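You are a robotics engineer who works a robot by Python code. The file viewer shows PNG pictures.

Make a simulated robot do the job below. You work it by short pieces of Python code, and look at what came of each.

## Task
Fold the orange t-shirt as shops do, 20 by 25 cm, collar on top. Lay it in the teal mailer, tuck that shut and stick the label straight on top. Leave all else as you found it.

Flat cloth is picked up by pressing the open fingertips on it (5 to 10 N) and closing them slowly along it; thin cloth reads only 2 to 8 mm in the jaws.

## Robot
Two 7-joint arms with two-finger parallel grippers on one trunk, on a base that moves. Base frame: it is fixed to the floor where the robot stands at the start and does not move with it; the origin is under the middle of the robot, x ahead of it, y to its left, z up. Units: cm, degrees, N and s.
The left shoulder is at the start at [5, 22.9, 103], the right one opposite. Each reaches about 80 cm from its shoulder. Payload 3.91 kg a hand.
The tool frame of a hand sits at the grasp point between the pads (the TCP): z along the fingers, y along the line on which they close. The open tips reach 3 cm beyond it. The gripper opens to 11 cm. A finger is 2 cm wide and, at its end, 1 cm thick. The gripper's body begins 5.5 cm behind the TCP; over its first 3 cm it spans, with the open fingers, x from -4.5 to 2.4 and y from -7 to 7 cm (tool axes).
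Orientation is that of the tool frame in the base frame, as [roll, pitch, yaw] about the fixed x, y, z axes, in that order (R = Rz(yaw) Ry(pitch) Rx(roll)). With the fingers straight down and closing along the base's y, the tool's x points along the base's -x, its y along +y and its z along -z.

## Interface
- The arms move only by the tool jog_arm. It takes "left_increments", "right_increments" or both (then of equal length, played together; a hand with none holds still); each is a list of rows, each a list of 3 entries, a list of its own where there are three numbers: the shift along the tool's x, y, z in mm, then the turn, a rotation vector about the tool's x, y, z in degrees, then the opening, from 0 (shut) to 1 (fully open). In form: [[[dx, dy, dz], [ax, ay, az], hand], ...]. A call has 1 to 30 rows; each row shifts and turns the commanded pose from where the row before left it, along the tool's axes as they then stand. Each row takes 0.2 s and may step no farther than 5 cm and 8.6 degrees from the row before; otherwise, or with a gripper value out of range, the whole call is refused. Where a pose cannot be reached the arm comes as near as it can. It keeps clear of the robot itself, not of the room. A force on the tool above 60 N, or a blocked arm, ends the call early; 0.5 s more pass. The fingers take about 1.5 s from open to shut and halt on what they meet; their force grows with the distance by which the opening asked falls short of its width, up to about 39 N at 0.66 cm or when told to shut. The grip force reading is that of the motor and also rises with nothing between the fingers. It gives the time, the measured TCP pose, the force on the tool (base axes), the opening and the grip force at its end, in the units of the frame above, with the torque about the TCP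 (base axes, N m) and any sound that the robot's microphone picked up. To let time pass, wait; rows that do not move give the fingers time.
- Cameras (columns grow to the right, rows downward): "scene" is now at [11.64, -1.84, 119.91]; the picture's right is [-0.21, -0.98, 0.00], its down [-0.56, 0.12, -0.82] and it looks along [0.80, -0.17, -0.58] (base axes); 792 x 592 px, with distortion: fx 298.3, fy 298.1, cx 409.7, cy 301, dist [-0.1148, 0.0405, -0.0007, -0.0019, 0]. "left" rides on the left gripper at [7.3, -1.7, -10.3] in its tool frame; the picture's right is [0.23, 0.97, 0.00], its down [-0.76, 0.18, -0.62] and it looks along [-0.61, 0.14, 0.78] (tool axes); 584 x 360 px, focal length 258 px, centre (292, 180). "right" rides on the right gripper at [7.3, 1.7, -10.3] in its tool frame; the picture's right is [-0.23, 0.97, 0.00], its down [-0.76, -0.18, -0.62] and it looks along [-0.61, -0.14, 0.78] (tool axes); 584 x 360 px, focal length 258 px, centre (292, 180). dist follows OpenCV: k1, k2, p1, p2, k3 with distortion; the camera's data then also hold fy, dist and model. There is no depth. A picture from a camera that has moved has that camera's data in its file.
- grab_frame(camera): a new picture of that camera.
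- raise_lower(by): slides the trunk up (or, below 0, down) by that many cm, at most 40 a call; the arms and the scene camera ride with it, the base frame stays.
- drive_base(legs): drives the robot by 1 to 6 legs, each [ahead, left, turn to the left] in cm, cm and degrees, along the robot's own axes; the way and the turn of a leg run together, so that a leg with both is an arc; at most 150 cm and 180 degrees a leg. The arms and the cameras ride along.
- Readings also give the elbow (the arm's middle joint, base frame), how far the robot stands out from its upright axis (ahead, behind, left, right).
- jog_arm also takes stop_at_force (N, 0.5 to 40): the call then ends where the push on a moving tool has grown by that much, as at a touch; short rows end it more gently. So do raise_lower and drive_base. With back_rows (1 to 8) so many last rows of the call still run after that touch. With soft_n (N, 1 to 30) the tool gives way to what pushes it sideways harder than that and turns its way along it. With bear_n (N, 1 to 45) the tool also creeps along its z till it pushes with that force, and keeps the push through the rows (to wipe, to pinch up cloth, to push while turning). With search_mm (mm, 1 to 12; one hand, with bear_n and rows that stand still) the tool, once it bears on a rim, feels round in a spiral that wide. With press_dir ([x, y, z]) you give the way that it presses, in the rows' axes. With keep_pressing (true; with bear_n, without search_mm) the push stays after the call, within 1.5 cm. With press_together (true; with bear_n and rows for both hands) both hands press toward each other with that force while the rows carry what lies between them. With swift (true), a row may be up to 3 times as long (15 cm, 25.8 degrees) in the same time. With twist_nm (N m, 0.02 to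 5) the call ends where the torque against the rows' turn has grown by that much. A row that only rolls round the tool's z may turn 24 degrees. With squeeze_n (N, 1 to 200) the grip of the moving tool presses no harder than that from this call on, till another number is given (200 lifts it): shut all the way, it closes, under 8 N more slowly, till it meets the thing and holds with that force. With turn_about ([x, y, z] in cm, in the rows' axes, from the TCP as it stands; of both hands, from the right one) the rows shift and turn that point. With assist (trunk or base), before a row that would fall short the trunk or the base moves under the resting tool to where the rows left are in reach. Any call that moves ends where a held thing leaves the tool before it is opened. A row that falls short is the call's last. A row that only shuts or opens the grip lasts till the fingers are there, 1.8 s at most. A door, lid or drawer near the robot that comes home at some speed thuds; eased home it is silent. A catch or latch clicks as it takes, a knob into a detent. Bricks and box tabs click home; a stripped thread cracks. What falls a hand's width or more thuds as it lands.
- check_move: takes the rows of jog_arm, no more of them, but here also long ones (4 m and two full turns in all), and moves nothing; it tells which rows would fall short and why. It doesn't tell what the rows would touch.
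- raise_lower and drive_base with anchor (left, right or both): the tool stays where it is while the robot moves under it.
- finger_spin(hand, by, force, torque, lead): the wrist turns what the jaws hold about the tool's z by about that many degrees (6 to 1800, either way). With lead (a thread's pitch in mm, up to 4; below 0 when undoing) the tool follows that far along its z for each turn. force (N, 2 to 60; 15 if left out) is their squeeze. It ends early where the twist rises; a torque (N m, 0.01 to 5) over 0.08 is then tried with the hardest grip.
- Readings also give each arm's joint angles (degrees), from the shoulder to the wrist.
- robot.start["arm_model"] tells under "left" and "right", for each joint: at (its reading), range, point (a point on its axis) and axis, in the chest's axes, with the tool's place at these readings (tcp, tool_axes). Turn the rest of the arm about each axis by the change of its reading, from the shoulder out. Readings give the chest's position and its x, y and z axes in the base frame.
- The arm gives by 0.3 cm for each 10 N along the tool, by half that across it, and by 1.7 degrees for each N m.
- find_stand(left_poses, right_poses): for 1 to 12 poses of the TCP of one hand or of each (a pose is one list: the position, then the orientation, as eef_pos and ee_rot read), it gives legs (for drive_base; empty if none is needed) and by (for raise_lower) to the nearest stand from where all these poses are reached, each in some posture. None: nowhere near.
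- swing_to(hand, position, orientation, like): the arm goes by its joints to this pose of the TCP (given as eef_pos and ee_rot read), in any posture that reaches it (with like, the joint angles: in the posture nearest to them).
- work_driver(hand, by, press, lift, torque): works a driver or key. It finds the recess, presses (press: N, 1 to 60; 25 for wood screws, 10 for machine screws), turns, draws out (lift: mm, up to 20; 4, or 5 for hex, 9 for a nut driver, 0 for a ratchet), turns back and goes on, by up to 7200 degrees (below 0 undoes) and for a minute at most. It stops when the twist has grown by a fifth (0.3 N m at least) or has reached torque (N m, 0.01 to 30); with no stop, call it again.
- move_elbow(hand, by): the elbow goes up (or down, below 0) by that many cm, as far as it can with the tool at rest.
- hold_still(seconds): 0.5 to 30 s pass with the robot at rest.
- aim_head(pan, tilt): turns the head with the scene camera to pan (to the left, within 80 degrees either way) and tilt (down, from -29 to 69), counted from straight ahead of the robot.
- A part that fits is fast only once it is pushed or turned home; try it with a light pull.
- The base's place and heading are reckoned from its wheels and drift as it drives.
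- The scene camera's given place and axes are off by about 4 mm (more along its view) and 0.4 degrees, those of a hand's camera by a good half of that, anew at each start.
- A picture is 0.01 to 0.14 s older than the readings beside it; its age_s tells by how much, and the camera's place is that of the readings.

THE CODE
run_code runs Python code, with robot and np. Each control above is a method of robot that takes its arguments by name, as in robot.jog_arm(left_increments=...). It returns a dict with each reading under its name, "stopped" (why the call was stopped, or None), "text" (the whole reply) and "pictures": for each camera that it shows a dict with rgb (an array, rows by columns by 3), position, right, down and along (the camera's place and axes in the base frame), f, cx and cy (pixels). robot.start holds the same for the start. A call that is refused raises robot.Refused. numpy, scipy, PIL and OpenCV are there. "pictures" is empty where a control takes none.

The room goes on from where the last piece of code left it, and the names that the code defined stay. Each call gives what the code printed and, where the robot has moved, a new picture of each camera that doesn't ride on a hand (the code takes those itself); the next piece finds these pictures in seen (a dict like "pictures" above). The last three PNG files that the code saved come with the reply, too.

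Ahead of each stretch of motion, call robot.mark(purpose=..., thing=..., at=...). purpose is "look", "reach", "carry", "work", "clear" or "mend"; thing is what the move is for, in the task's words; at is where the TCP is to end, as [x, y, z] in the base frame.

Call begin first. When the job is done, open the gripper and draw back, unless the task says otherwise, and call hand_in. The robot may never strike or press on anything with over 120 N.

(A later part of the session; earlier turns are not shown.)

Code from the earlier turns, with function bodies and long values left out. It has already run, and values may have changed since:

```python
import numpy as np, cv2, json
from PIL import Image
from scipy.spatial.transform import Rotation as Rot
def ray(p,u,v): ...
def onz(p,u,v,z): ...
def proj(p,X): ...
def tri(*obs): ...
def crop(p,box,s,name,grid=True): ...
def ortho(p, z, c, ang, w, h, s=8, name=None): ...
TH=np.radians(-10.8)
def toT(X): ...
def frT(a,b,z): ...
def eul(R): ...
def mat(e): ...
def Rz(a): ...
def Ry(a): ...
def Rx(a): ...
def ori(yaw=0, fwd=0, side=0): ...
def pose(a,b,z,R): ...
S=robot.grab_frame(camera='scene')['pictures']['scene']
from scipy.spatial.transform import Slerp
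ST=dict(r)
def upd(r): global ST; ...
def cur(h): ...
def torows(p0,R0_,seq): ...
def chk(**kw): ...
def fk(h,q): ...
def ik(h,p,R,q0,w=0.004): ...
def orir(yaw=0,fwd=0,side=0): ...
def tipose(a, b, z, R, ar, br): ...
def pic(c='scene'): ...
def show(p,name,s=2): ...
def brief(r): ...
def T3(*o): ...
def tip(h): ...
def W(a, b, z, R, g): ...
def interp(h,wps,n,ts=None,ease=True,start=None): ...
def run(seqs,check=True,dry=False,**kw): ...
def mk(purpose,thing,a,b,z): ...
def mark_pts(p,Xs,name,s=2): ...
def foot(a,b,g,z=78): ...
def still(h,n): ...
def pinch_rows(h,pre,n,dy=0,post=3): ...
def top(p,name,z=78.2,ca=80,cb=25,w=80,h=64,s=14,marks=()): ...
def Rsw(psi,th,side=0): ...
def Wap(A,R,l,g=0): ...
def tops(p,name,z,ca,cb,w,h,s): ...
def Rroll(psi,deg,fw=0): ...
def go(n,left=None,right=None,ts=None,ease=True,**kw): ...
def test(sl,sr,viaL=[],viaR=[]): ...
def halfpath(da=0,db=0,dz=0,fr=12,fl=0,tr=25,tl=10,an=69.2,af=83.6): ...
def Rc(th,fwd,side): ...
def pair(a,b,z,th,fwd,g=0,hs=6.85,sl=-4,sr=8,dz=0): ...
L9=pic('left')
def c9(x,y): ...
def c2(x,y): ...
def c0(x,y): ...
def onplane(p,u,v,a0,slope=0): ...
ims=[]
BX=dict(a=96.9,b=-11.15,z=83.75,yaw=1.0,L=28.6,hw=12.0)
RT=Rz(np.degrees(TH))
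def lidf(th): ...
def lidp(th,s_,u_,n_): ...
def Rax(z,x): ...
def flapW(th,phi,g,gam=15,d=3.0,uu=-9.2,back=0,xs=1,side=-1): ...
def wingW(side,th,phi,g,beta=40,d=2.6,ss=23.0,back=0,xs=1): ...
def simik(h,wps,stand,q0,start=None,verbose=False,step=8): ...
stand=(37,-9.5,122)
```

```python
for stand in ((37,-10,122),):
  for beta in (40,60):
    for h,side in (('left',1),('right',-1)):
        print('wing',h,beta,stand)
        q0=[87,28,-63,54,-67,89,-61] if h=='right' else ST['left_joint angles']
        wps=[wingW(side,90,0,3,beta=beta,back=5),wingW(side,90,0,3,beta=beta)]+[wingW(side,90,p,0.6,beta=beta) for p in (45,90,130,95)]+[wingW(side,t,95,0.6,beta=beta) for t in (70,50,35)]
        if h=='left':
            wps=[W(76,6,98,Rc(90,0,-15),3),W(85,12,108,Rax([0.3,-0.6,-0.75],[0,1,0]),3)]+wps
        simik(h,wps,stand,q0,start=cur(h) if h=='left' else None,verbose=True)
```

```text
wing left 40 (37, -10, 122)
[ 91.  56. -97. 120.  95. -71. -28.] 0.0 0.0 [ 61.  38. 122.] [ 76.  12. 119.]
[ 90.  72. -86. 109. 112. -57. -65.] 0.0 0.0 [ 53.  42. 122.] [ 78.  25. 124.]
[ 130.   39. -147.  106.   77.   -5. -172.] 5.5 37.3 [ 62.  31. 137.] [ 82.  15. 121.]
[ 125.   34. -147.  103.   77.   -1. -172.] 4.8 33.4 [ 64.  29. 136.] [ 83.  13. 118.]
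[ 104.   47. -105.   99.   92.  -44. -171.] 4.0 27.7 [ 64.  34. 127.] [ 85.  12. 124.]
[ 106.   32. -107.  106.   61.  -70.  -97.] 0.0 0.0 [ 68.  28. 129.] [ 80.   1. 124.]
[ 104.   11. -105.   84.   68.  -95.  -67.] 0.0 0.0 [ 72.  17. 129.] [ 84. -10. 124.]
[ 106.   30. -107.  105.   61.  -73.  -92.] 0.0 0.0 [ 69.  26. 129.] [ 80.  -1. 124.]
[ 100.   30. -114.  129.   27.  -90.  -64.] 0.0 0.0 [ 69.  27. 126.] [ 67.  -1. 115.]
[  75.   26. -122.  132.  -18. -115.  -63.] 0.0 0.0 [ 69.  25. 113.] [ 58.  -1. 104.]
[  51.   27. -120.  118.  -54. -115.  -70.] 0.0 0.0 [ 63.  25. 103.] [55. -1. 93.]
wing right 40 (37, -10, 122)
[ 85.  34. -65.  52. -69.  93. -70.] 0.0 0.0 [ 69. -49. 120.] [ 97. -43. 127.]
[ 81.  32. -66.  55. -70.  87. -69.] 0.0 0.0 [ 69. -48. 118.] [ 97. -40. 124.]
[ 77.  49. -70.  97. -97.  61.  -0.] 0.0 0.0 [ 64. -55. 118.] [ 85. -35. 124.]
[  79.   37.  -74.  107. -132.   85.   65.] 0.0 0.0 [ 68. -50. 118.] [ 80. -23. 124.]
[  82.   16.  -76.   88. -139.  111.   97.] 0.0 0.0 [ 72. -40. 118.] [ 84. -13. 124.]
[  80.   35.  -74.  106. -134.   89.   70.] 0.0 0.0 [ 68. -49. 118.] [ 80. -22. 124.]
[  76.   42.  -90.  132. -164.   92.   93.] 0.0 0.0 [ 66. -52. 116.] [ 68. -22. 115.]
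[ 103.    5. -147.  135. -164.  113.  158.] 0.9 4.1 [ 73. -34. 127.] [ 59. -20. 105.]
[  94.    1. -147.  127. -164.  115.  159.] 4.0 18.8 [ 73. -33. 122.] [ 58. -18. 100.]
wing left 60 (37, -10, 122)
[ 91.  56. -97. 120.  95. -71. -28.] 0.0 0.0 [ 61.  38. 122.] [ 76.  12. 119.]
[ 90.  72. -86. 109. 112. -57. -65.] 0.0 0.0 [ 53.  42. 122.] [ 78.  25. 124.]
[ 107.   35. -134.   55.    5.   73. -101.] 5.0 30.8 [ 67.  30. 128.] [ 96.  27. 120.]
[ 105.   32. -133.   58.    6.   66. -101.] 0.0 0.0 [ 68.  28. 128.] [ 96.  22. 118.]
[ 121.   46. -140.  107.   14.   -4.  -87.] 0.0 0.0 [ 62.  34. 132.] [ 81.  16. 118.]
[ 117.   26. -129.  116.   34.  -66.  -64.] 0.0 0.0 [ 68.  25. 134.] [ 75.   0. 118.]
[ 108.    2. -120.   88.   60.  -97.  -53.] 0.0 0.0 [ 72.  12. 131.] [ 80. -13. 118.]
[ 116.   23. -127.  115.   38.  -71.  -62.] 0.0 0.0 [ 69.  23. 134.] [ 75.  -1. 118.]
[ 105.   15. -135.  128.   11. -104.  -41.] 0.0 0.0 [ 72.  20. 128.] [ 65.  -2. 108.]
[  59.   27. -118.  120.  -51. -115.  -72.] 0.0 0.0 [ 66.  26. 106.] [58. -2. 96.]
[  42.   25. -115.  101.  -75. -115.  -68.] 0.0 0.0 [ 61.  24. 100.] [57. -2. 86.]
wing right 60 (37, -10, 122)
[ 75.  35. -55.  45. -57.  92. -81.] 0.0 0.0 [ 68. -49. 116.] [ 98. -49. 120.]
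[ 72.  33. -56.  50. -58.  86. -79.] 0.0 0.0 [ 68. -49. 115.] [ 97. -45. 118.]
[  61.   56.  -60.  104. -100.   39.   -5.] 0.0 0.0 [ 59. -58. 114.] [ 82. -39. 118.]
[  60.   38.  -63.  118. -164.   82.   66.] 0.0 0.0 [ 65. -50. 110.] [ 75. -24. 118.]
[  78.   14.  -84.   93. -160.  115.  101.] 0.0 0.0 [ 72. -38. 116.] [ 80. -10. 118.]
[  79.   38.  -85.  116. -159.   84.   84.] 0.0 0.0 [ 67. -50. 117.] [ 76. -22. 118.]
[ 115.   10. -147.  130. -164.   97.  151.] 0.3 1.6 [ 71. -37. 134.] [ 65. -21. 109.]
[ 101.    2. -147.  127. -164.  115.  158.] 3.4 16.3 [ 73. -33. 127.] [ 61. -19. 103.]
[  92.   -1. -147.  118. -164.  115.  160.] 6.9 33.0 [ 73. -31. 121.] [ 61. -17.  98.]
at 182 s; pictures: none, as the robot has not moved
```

```python
mk('reach','teal mailer flap',97.2,-26.5,121.5)
r=robot.drive_base(legs=[[6.2,-1.0,0]]); brief(r)
print(ST['robot x, y, heading'],toT([*ST['robot x, y, heading'][:2],0]),ST['chest position'])
S10=pic('scene')
wr=[W(82,-22.5,100,Rc(90,12,22),3),W(88,-24.5,116,Rc(90,10,40),3.5),flapW(90,0,3.5,gam=45,uu=-8.6,d=2.6,back=7)]
wl=[W(82,3,97,Rc(90,10,-20),3),W(88,9,108,Rc(90,8,-38),3.5),wingW(1,90,0,3.5,beta=48,back=8.5,xs=-1)]
if not r['stopped']:
    res=go(16,left=wl,right=wr,ts=[1,2,2.8])
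S11=pic('scene');L11=pic('left');R11=pic('right')
show(S11,'s.png');show(L11,'l.png');show(R11,'r.png')
```

```text
t 182.9 stopped: None
l T [77.94 -5.26 89.98] rot [170.1, 3.9, 78.6] F [0.0, 0.1, 0.5] w 2.15 gf 0.1 q [82.2, 23.6, -106.1, 106.8, 67.0, -69.5, -1.3]
r T [ 77.99 -19.62  89.95] rot [170.0, -8.2, 80.5] F [-0.3, 0.4, 0.0] w 2.15 gf 0.0 q [67.9, 40.5, -90.3, 113.8, -119.0, 73.0, -14.3]
[34.55, -16.0, -10.8] [36.94 -9.24  0.  ] [34.58, -15.94, 121.92]
t 186.6 stopped: None
l T [ 96.43  11.92 114.49] rot [179.8, 47.7, 79.8] F [0.0, 0.1, 0.2] w 3.45 gf 0.0 q [90.1, 38.9, -78.6, 54.8, 129.0, -84.8, -72.4]
r T [ 97.15 -26.85 121.97] rot [179.8, -45.1, 80.4] F [-2.1, -0.4, 1.3] w 3.45 gf 0.1 q [93.4, 29.6, -63.9, 47.1, -63.7, 96.1, -64.9]
["left joints allow a turn about the tool's z of: [100.0, -250.0]", "right joints allow a turn about the tool's z of: [240.0, -110.0]"]
 tip left [ 96.47   9.7  112.47]
 tip right [ 97.12 -24.73 119.85]
at 187 s; pictures: scene, s.png, l.png, r.png
```

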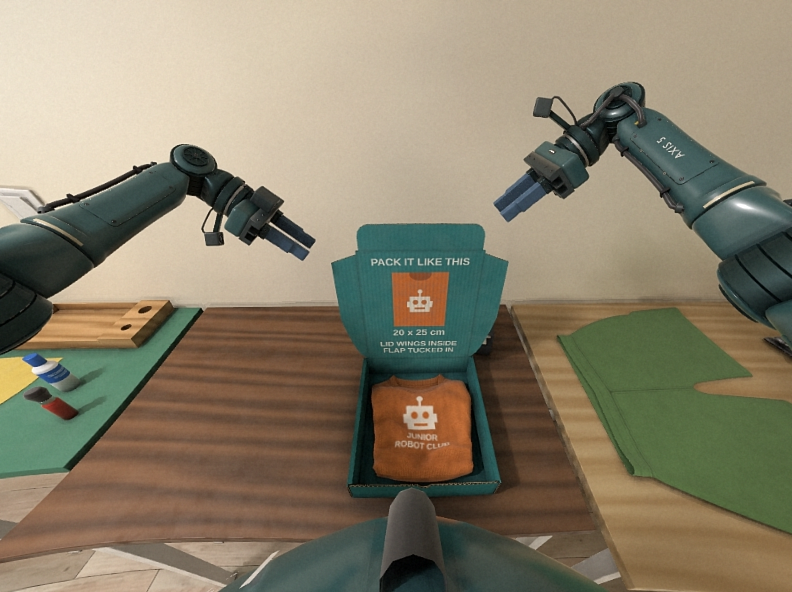

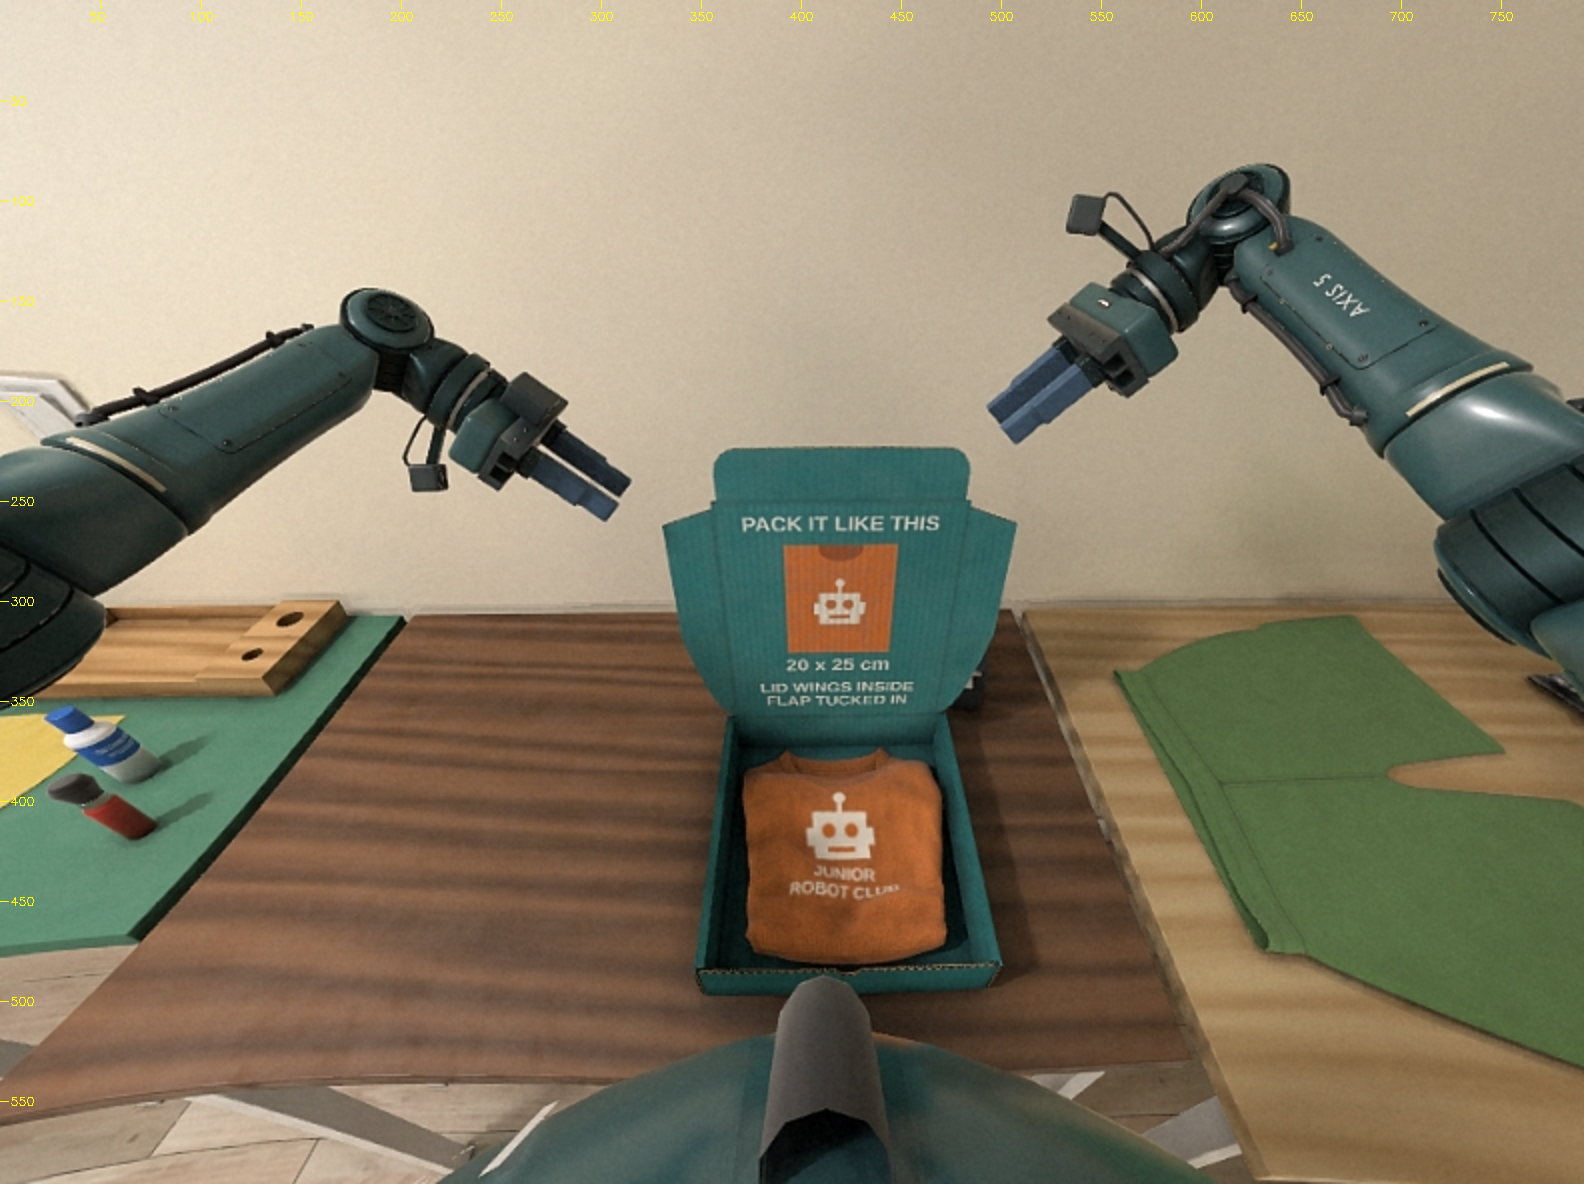

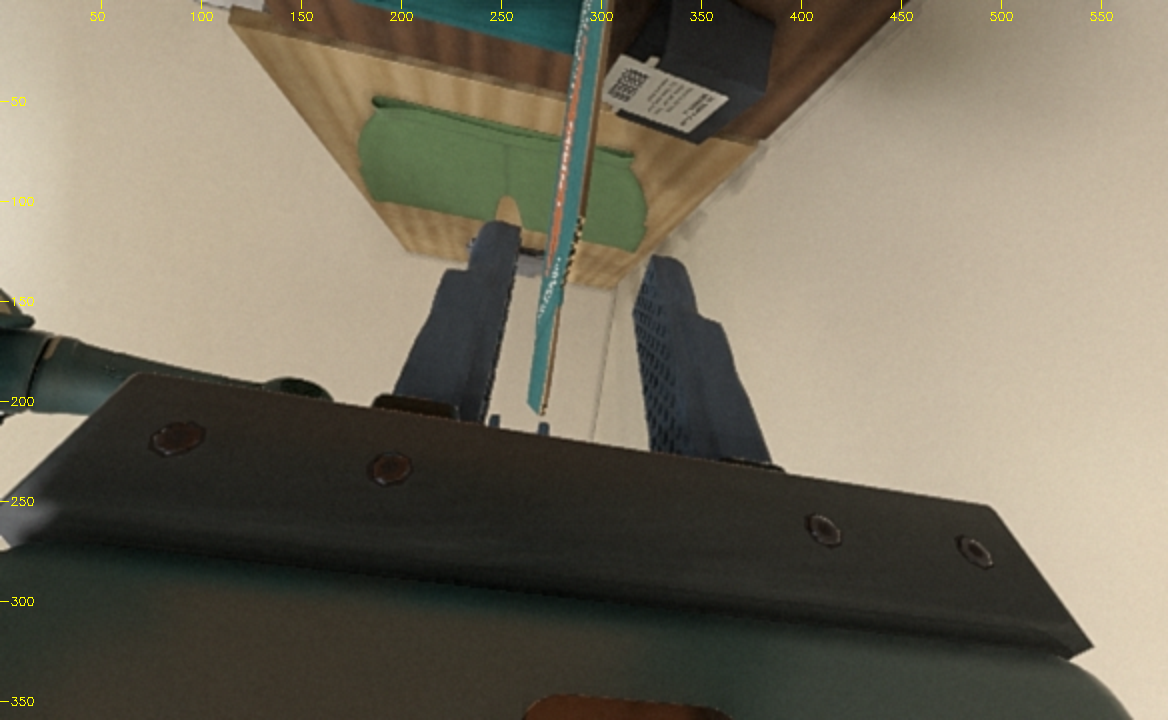

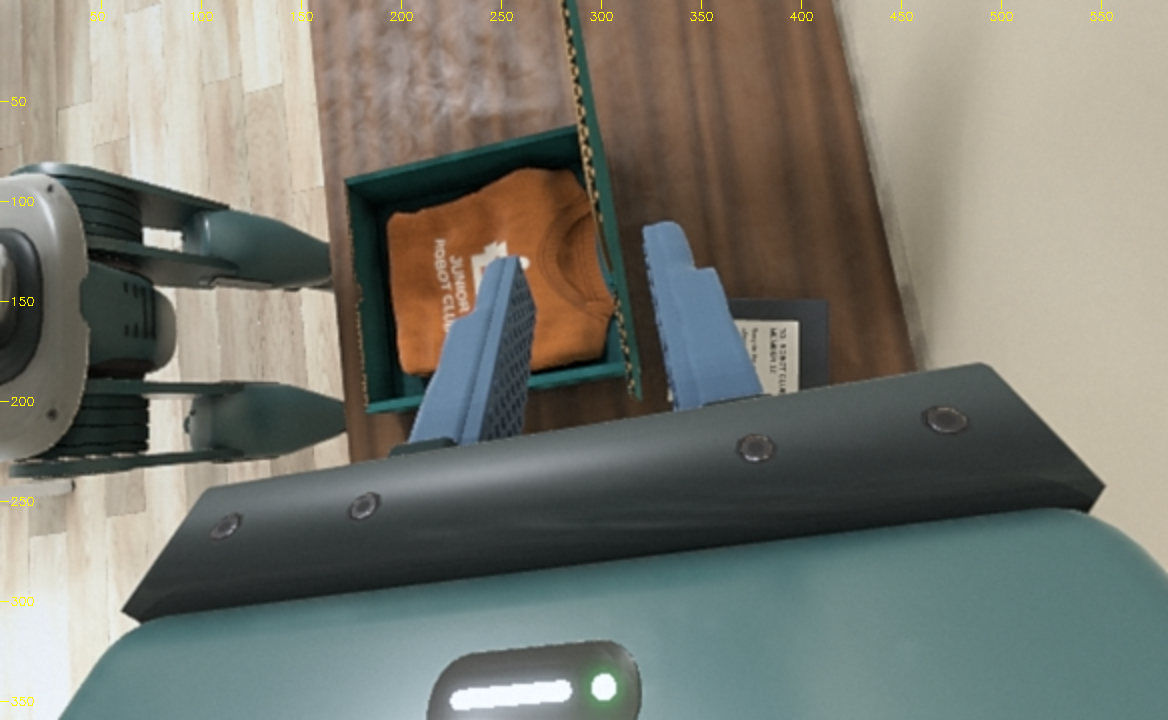

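```python
def boxlines(th=90,pl=0,pr=0,pf=0):
    o,s,u,n=lidf(th); L=BX['L']; hw=BX['hw']; out=[]
    out.append([o+hw*u,o+L*s+hw*u,o+L*s-hw*u,o-hw*u,o+hw*u])
    for side,p in((1,pl),(-1,pr)):
        f=np.radians(p); w=np.cos(f)*side*u+np.sin(f)*n; c=o+side*hw*u
        out.append([c+27.8*s,c+26.2*s+4.9*w,c+12*s+4.9*w,c+5.8*s+3.4*w,c+0.3*s+0.4*w])
    f=np.radians(pf); w=np.cos(f)*s+np.sin(f)*n; c=o+L*s
    out.append([c+11.4*u,c+11.4*u+3.5*w,c+10.8*u+4.8*w,c+9.5*u+5.3*w,c-9.5*u+5.3*w,c-10.8*u+4.8*w,c-11.4*u+3.5*w,c-11.4*u])
    o,s,u,n=lidf(0); out.append([o+13.2*u,o+13.2*u+29.1*s,o-13.2*u+29.1*s,o-13.2*u])
    return out
def overlay(p,name,lines,box=None,sc=2):
    H,Wd=p['rgb'].shape[:2]; x0,y0,x1,y1=box or (0,0,Wd,H)
    crop(p,(x0,y0,x1,y1),sc,name); a=np.array(Image.open(name))
    for ln in lines:
        pts=np.concatenate([np.linspace(ln[i],ln[i+1],12) for i in range(len(ln)-1)])
        X=np.array([frT(*q) for q in pts]); ok=(X-np.array(p['position']))@np.array(p['along'])>1
        uv=(proj(p,X)-[x0,y0]+0.5)*sc
        for q,k in zip(uv,ok):
            if k and abs(q).max()<5000: cv2.circle(a,(int(q[0]),int(q[1])),1,(255,0,255),-1)
    Image.fromarray(a).save(name)
overlay(R11,'r.png',boxlines(),(150,0,430,220),5)
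overlay(L11,'l.png',boxlines(),(200,0,420,220),5)
overlay(S11,'s.png',boxlines(),(315,205,525,505),4)
```

```text
at 187 s; pictures: r.png, l.png, s.png
```

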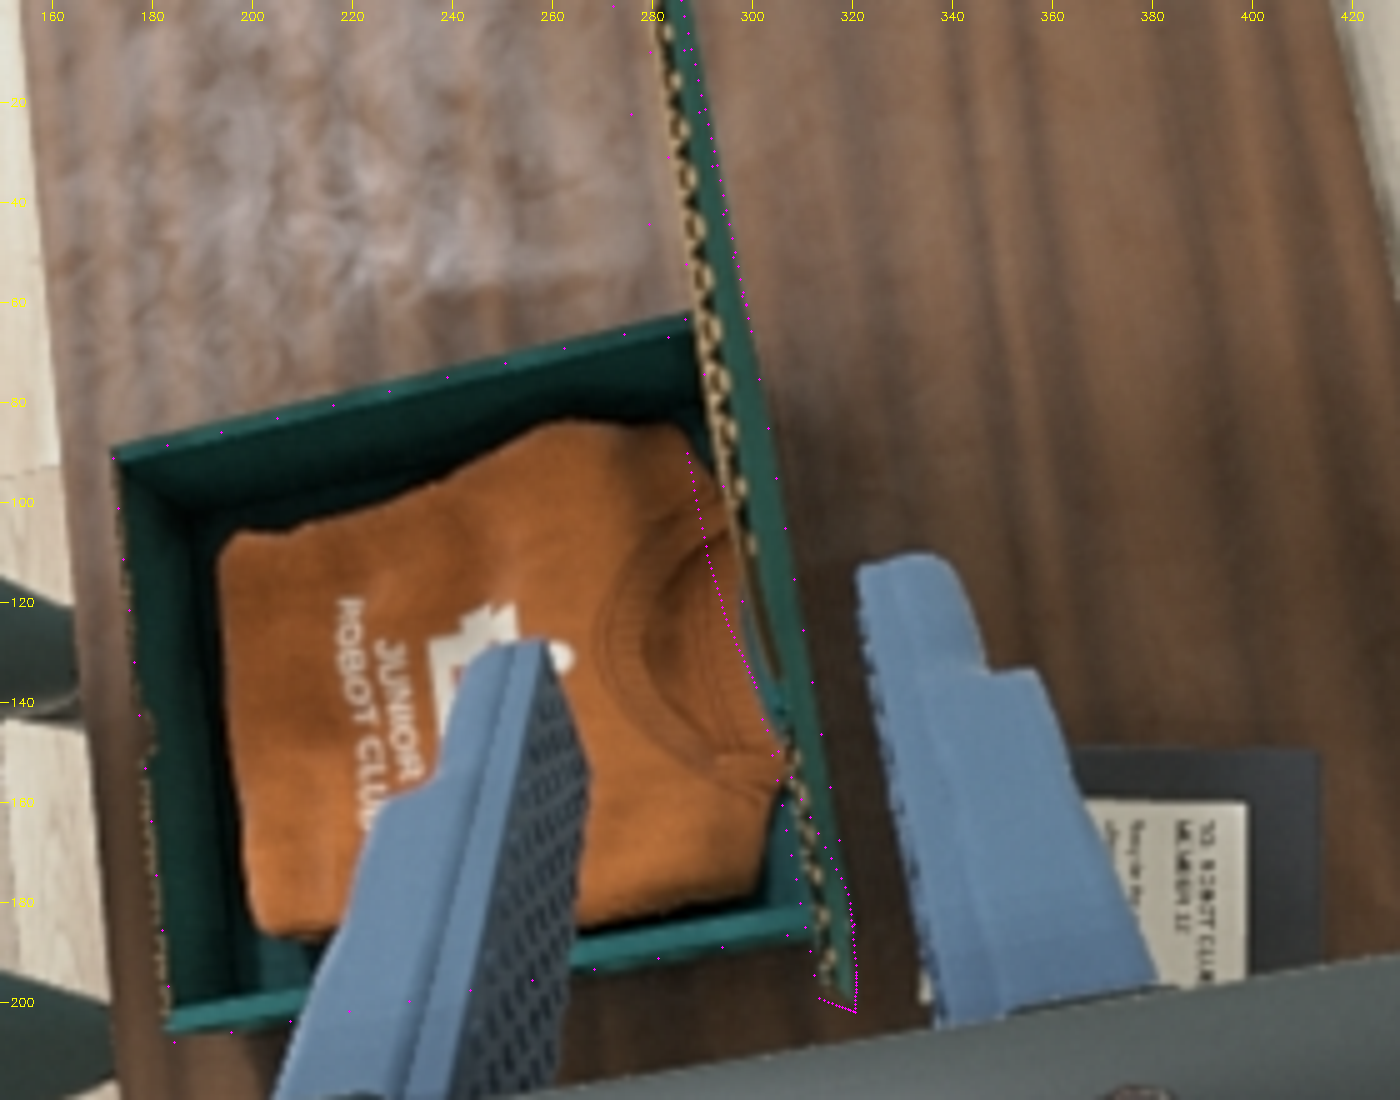

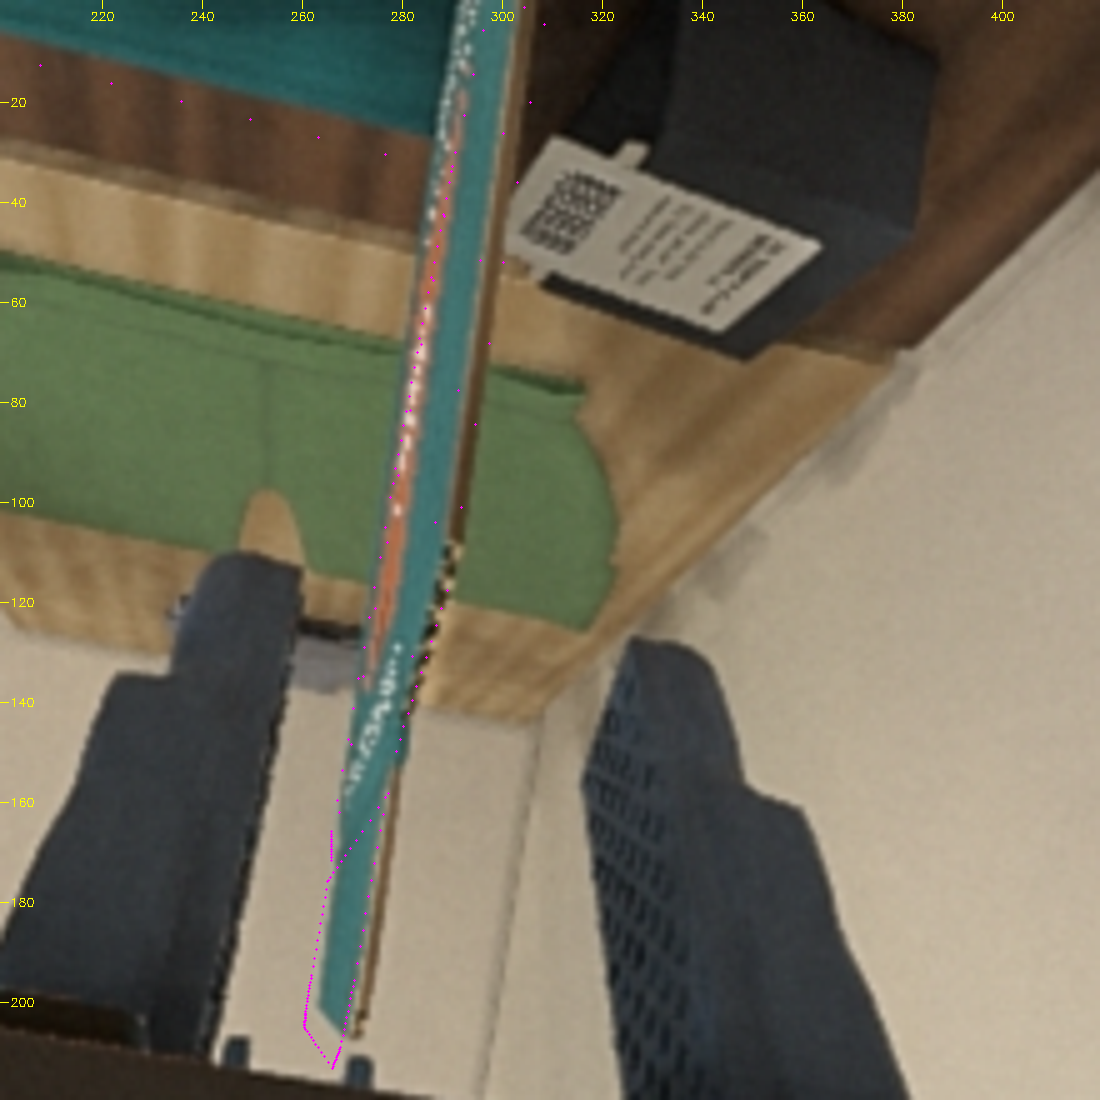

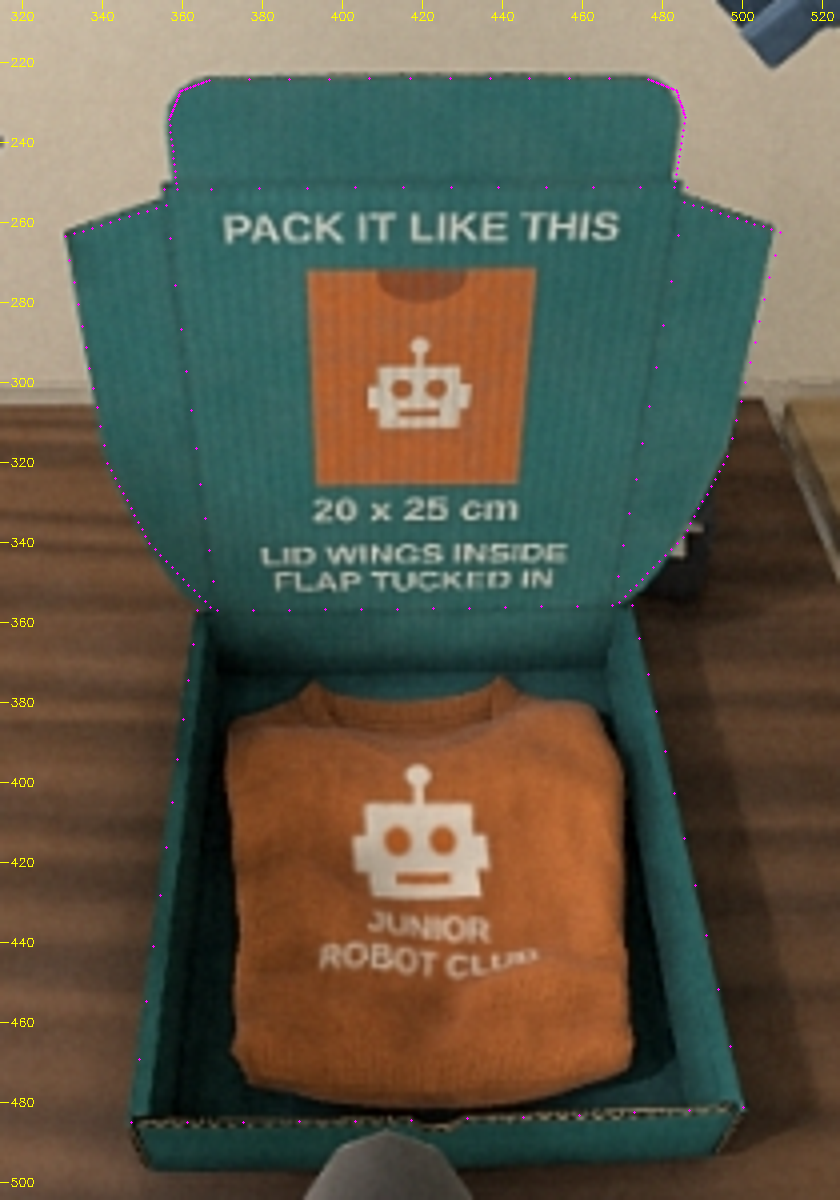

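```python
crop(R11,(180,70,320,200),9,'r.png'); crop(S11,(360,365,490,495),9,'s.png')
print('antenna',T3((S11,419,398.3),(R11,261.5,131)))
print('Rneck',T3((S11,439.5,374),(R11,307,153)))
print('FR',T3((S11,471,469),(R11,202,185)))
print('FL',T3((S11,376.5,474),(R11,194,108)))
print('Rsh',T3((S11,462,380.5),(R11,300,177)))
print('R',T3((S11,394,444),(R11,219,119.5)))
print('J',T3((S11,407,436),(R11,226,129)))
print('headTL',T3((S11,405,405),(R11,252,120.5)))
print('collar',T3((S11,419,393),(R11,269,130)))
print('Lsh',T3((S11,373,384),(R11,285,85)))
print('Lhump',T3((S11,371,392),(R11,262,84)))
```

```text
antenna (array([ 86.35, -10.99,  82.08]), [0.12, 0.12])
Rneck (array([ 95.2 , -16.55,  79.14]), [0.14, 0.14])
FR (array([ 71.26, -20.36,  81.43]), [0.12, 0.12])
FL (array([70.82, -2.55, 80.98]), [0.51, 0.51])
Rsh (array([ 92.91, -21.7 ,  79.57]), [0.01, 0.01])
R (array([76.56, -5.92, 80.71]), [0.06, 0.06])
J (array([78.09, -8.53, 81.01]), [0.02, 0.02])
headTL (array([84.6 , -8.1 , 82.05]), [0.05, 0.05])
collar (array([ 87.94, -11.01,  81.8 ]), [0.14, 0.14])
Lsh (array([92.46, -0.13, 78.86]), [0.05, 0.05])
Lhump (array([87.87, -0.42, 82.1 ]), [0.01, 0.01])
at 187 s; pictures: r.png, s.png
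```

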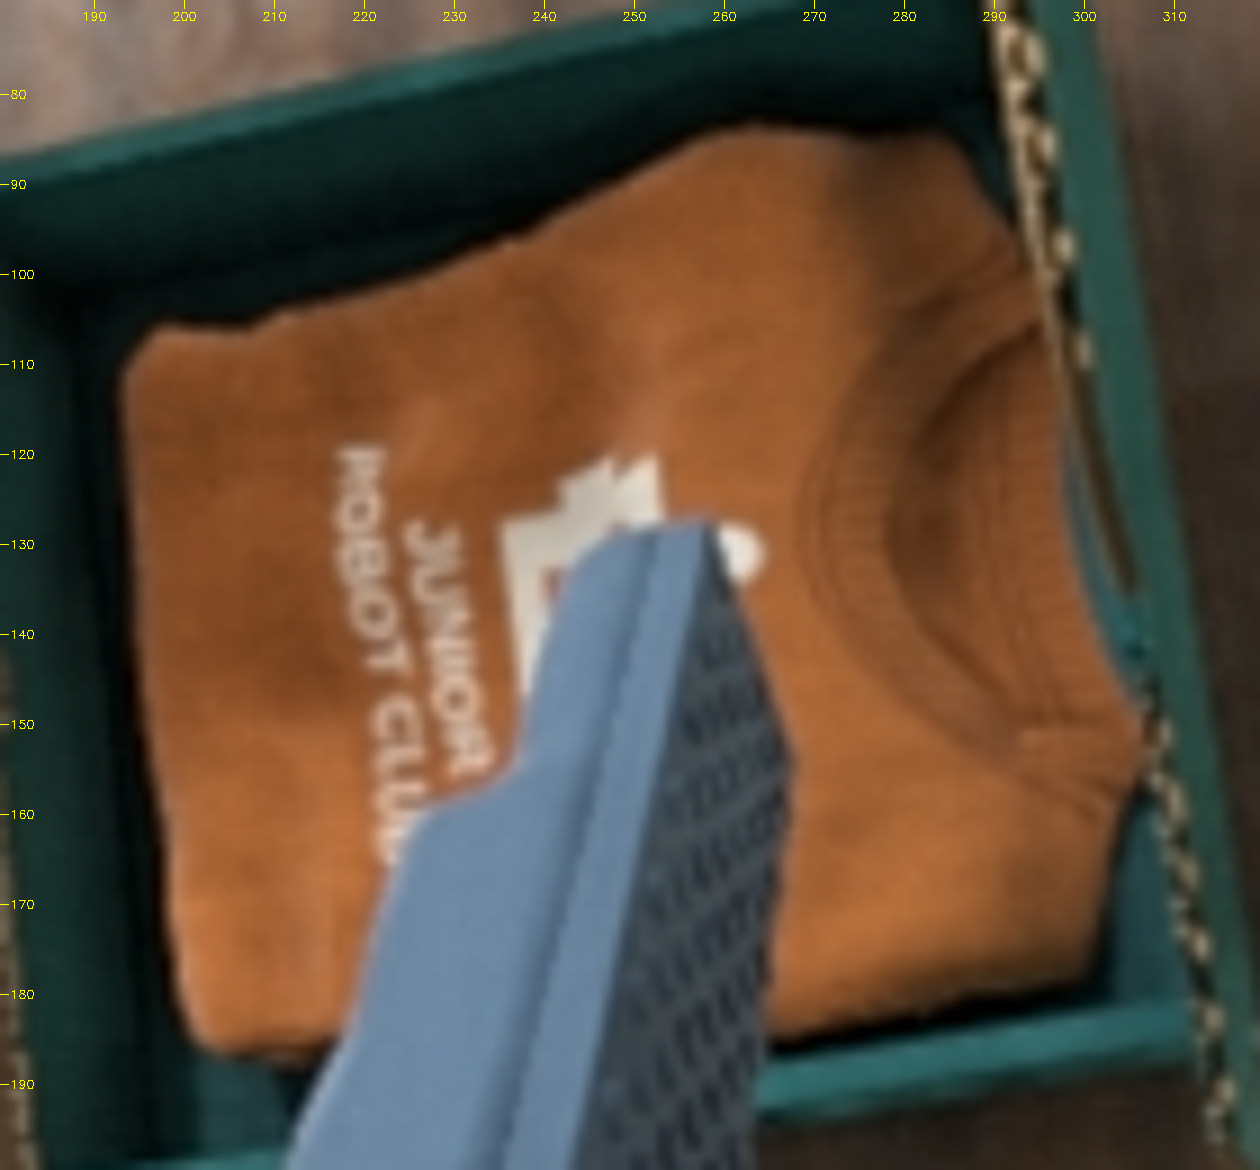

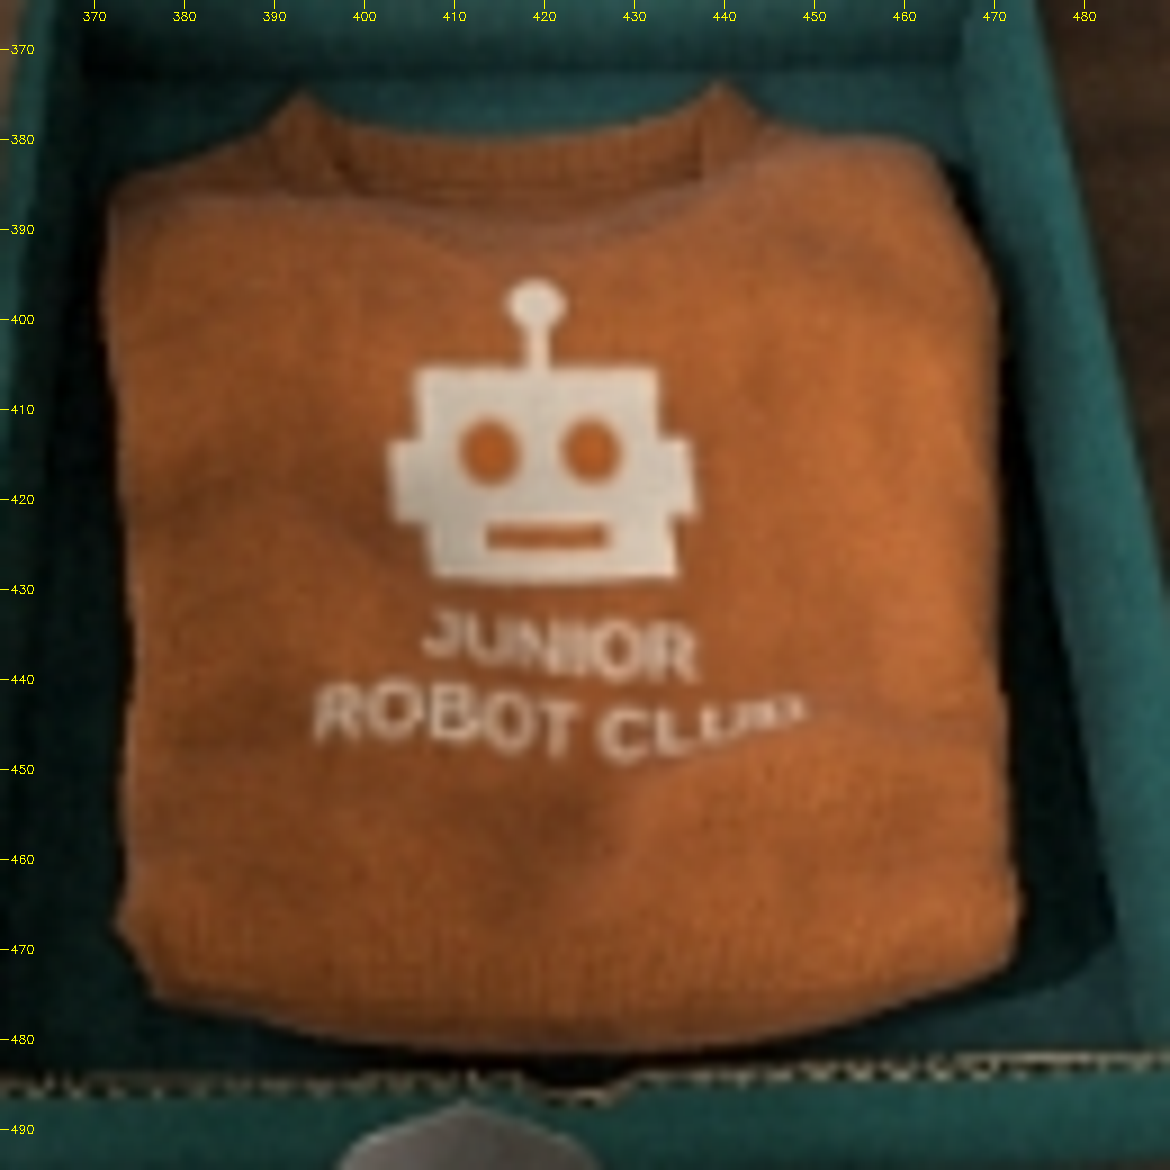

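```python
OFF={'right':np.array([0.25,0.3,0.1]),'left':np.array([0.1,0.6,-0.45])}
def of(h,w,e=(0,0,0)): return (w[0]+RT@(OFF[h]+np.array(e)),w[1],w[2])
def FW(th,phi,g,back=0,**k): return of('right',flapW(th,phi,g,gam=45,uu=-8.6,d=2.6,back=back,**k))
mk('reach','teal mailer flap',97.3,-21.6,117.2)
res=go(8,right=[FW(90,0,2.6,1.5),FW(90,0,1.5,0),FW(90,0,0.55,0)],ts=[4,6,8],ease=False)
print(chk(right=[FW(90,p,0.55) for p in range(8,129,8)]))
R12=pic('right'); overlay(R12,'r.png',boxlines(),(150,0,430,220),5)
```

```text
t 189.2 stopped: None
l T [ 96.44  11.94 114.46] rot [179.8, 47.7, 79.9] F [-0.3, 0.4, 0.2] w 3.45 gf 0.0 q [90.1, 39.0, -78.6, 55.0, 128.9, -84.7, -72.3]
r T [ 97.39 -21.52 117.19] rot [-179.7, -45.0, 80.1] F [-1.6, -0.4, 1.6] w 0.49 gf 0.2 q [88.0, 27.1, -65.1, 53.0, -65.4, 88.1, -61.9]
["right joints allow a turn about the tool's z of: [240.0, -110.0]"]
 tip right [ 97.34 -19.4  115.07]
every row is in reach
at 189 s; pictures: scene, r.png
```

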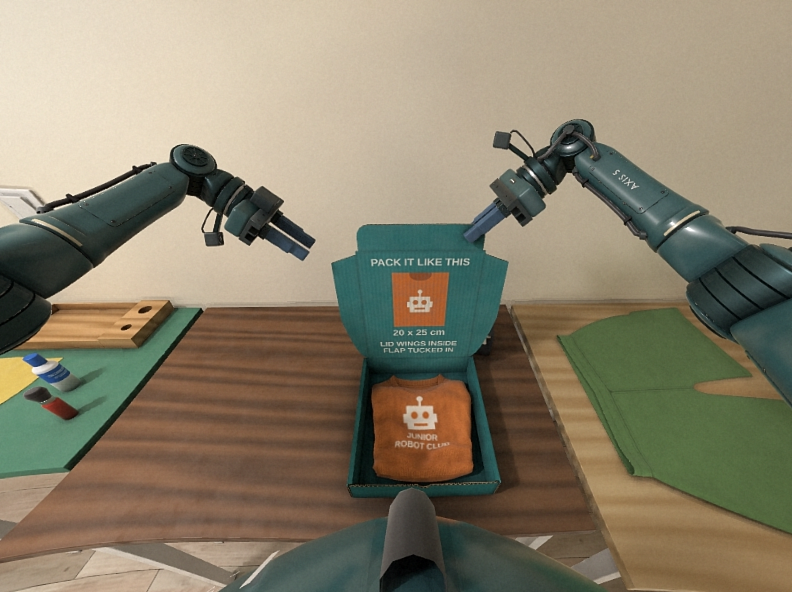

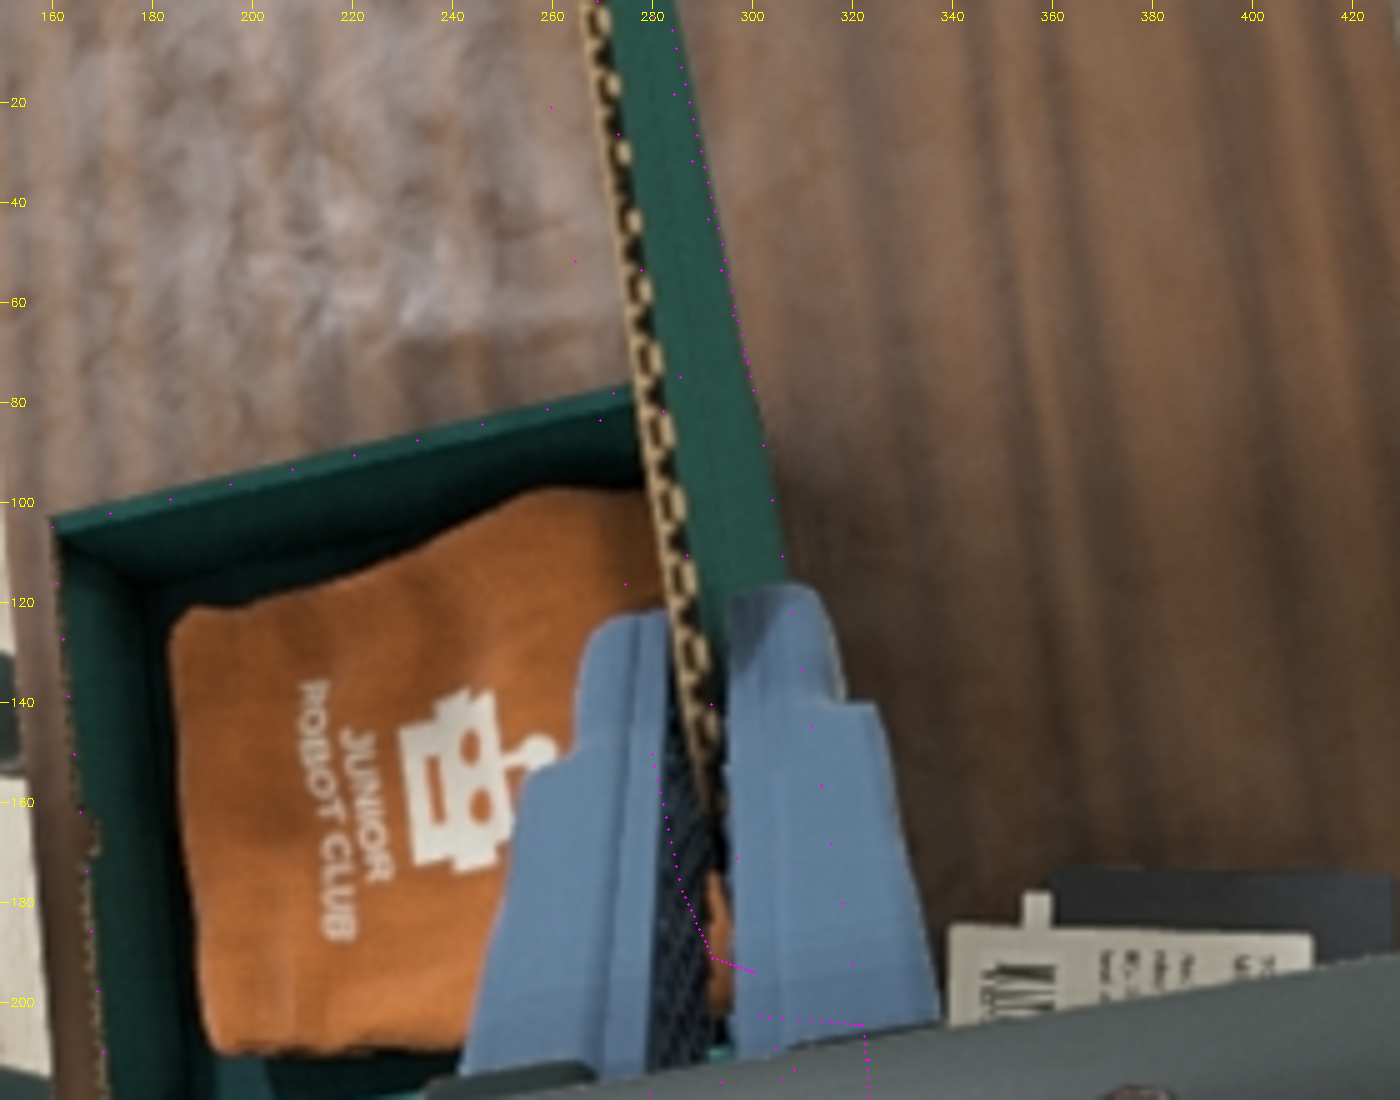

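```python
w=FW(90,125,0.55); mk('work','teal mailer flap',*toT(w[0]))
print('before',ST['right_wrist_force'],ST['right_wrist_torque'])
res=run({'right':[FW(90,p,0.55) for p in np.linspace(0,125,17)[1:]]},stop_at_force=12)
print('after',ST['right_wrist_force'],ST['right_wrist_torque'])
S13=pic('scene');R13=pic('right');L13=pic('left')
overlay(S13,'s.png',boxlines(pf=120),(315,205,565,505),4);show(R13,'r.png');overlay(L13,'l.png',boxlines(pf=120),(130,0,420,230),4)
```

```text
before [-1.6, -0.4, 1.6] [-0.09, -0.13, -0.14]
t 193.9 stopped: None
l T [ 96.41  11.95 114.49] rot [179.7, 47.7, 79.8] F [0.0, 0.2, 0.2] w 3.45 gf 0.0 q [90.4, 39.0, -78.6, 54.9, 128.9, -84.9, -72.1]
r T [ 93.37 -21.63 109.87] rot [63.6, 24.3, 119.4] F [4.8, -2.4, 0.5] w 0.58 gf 3.7 q [41.5, 44.7, -57.1, 92.0, -146.5, -30.4, -90.3]
["right joints allow a turn about the tool's z of: [280.0, -90.0]"]
 tip right [ 95.06 -19.47 111.09]
after [4.8, -2.4, 0.5] [-0.04, -0.33, 0.78]
at 194 s; pictures: scene, s.png, r.png, l.png
```

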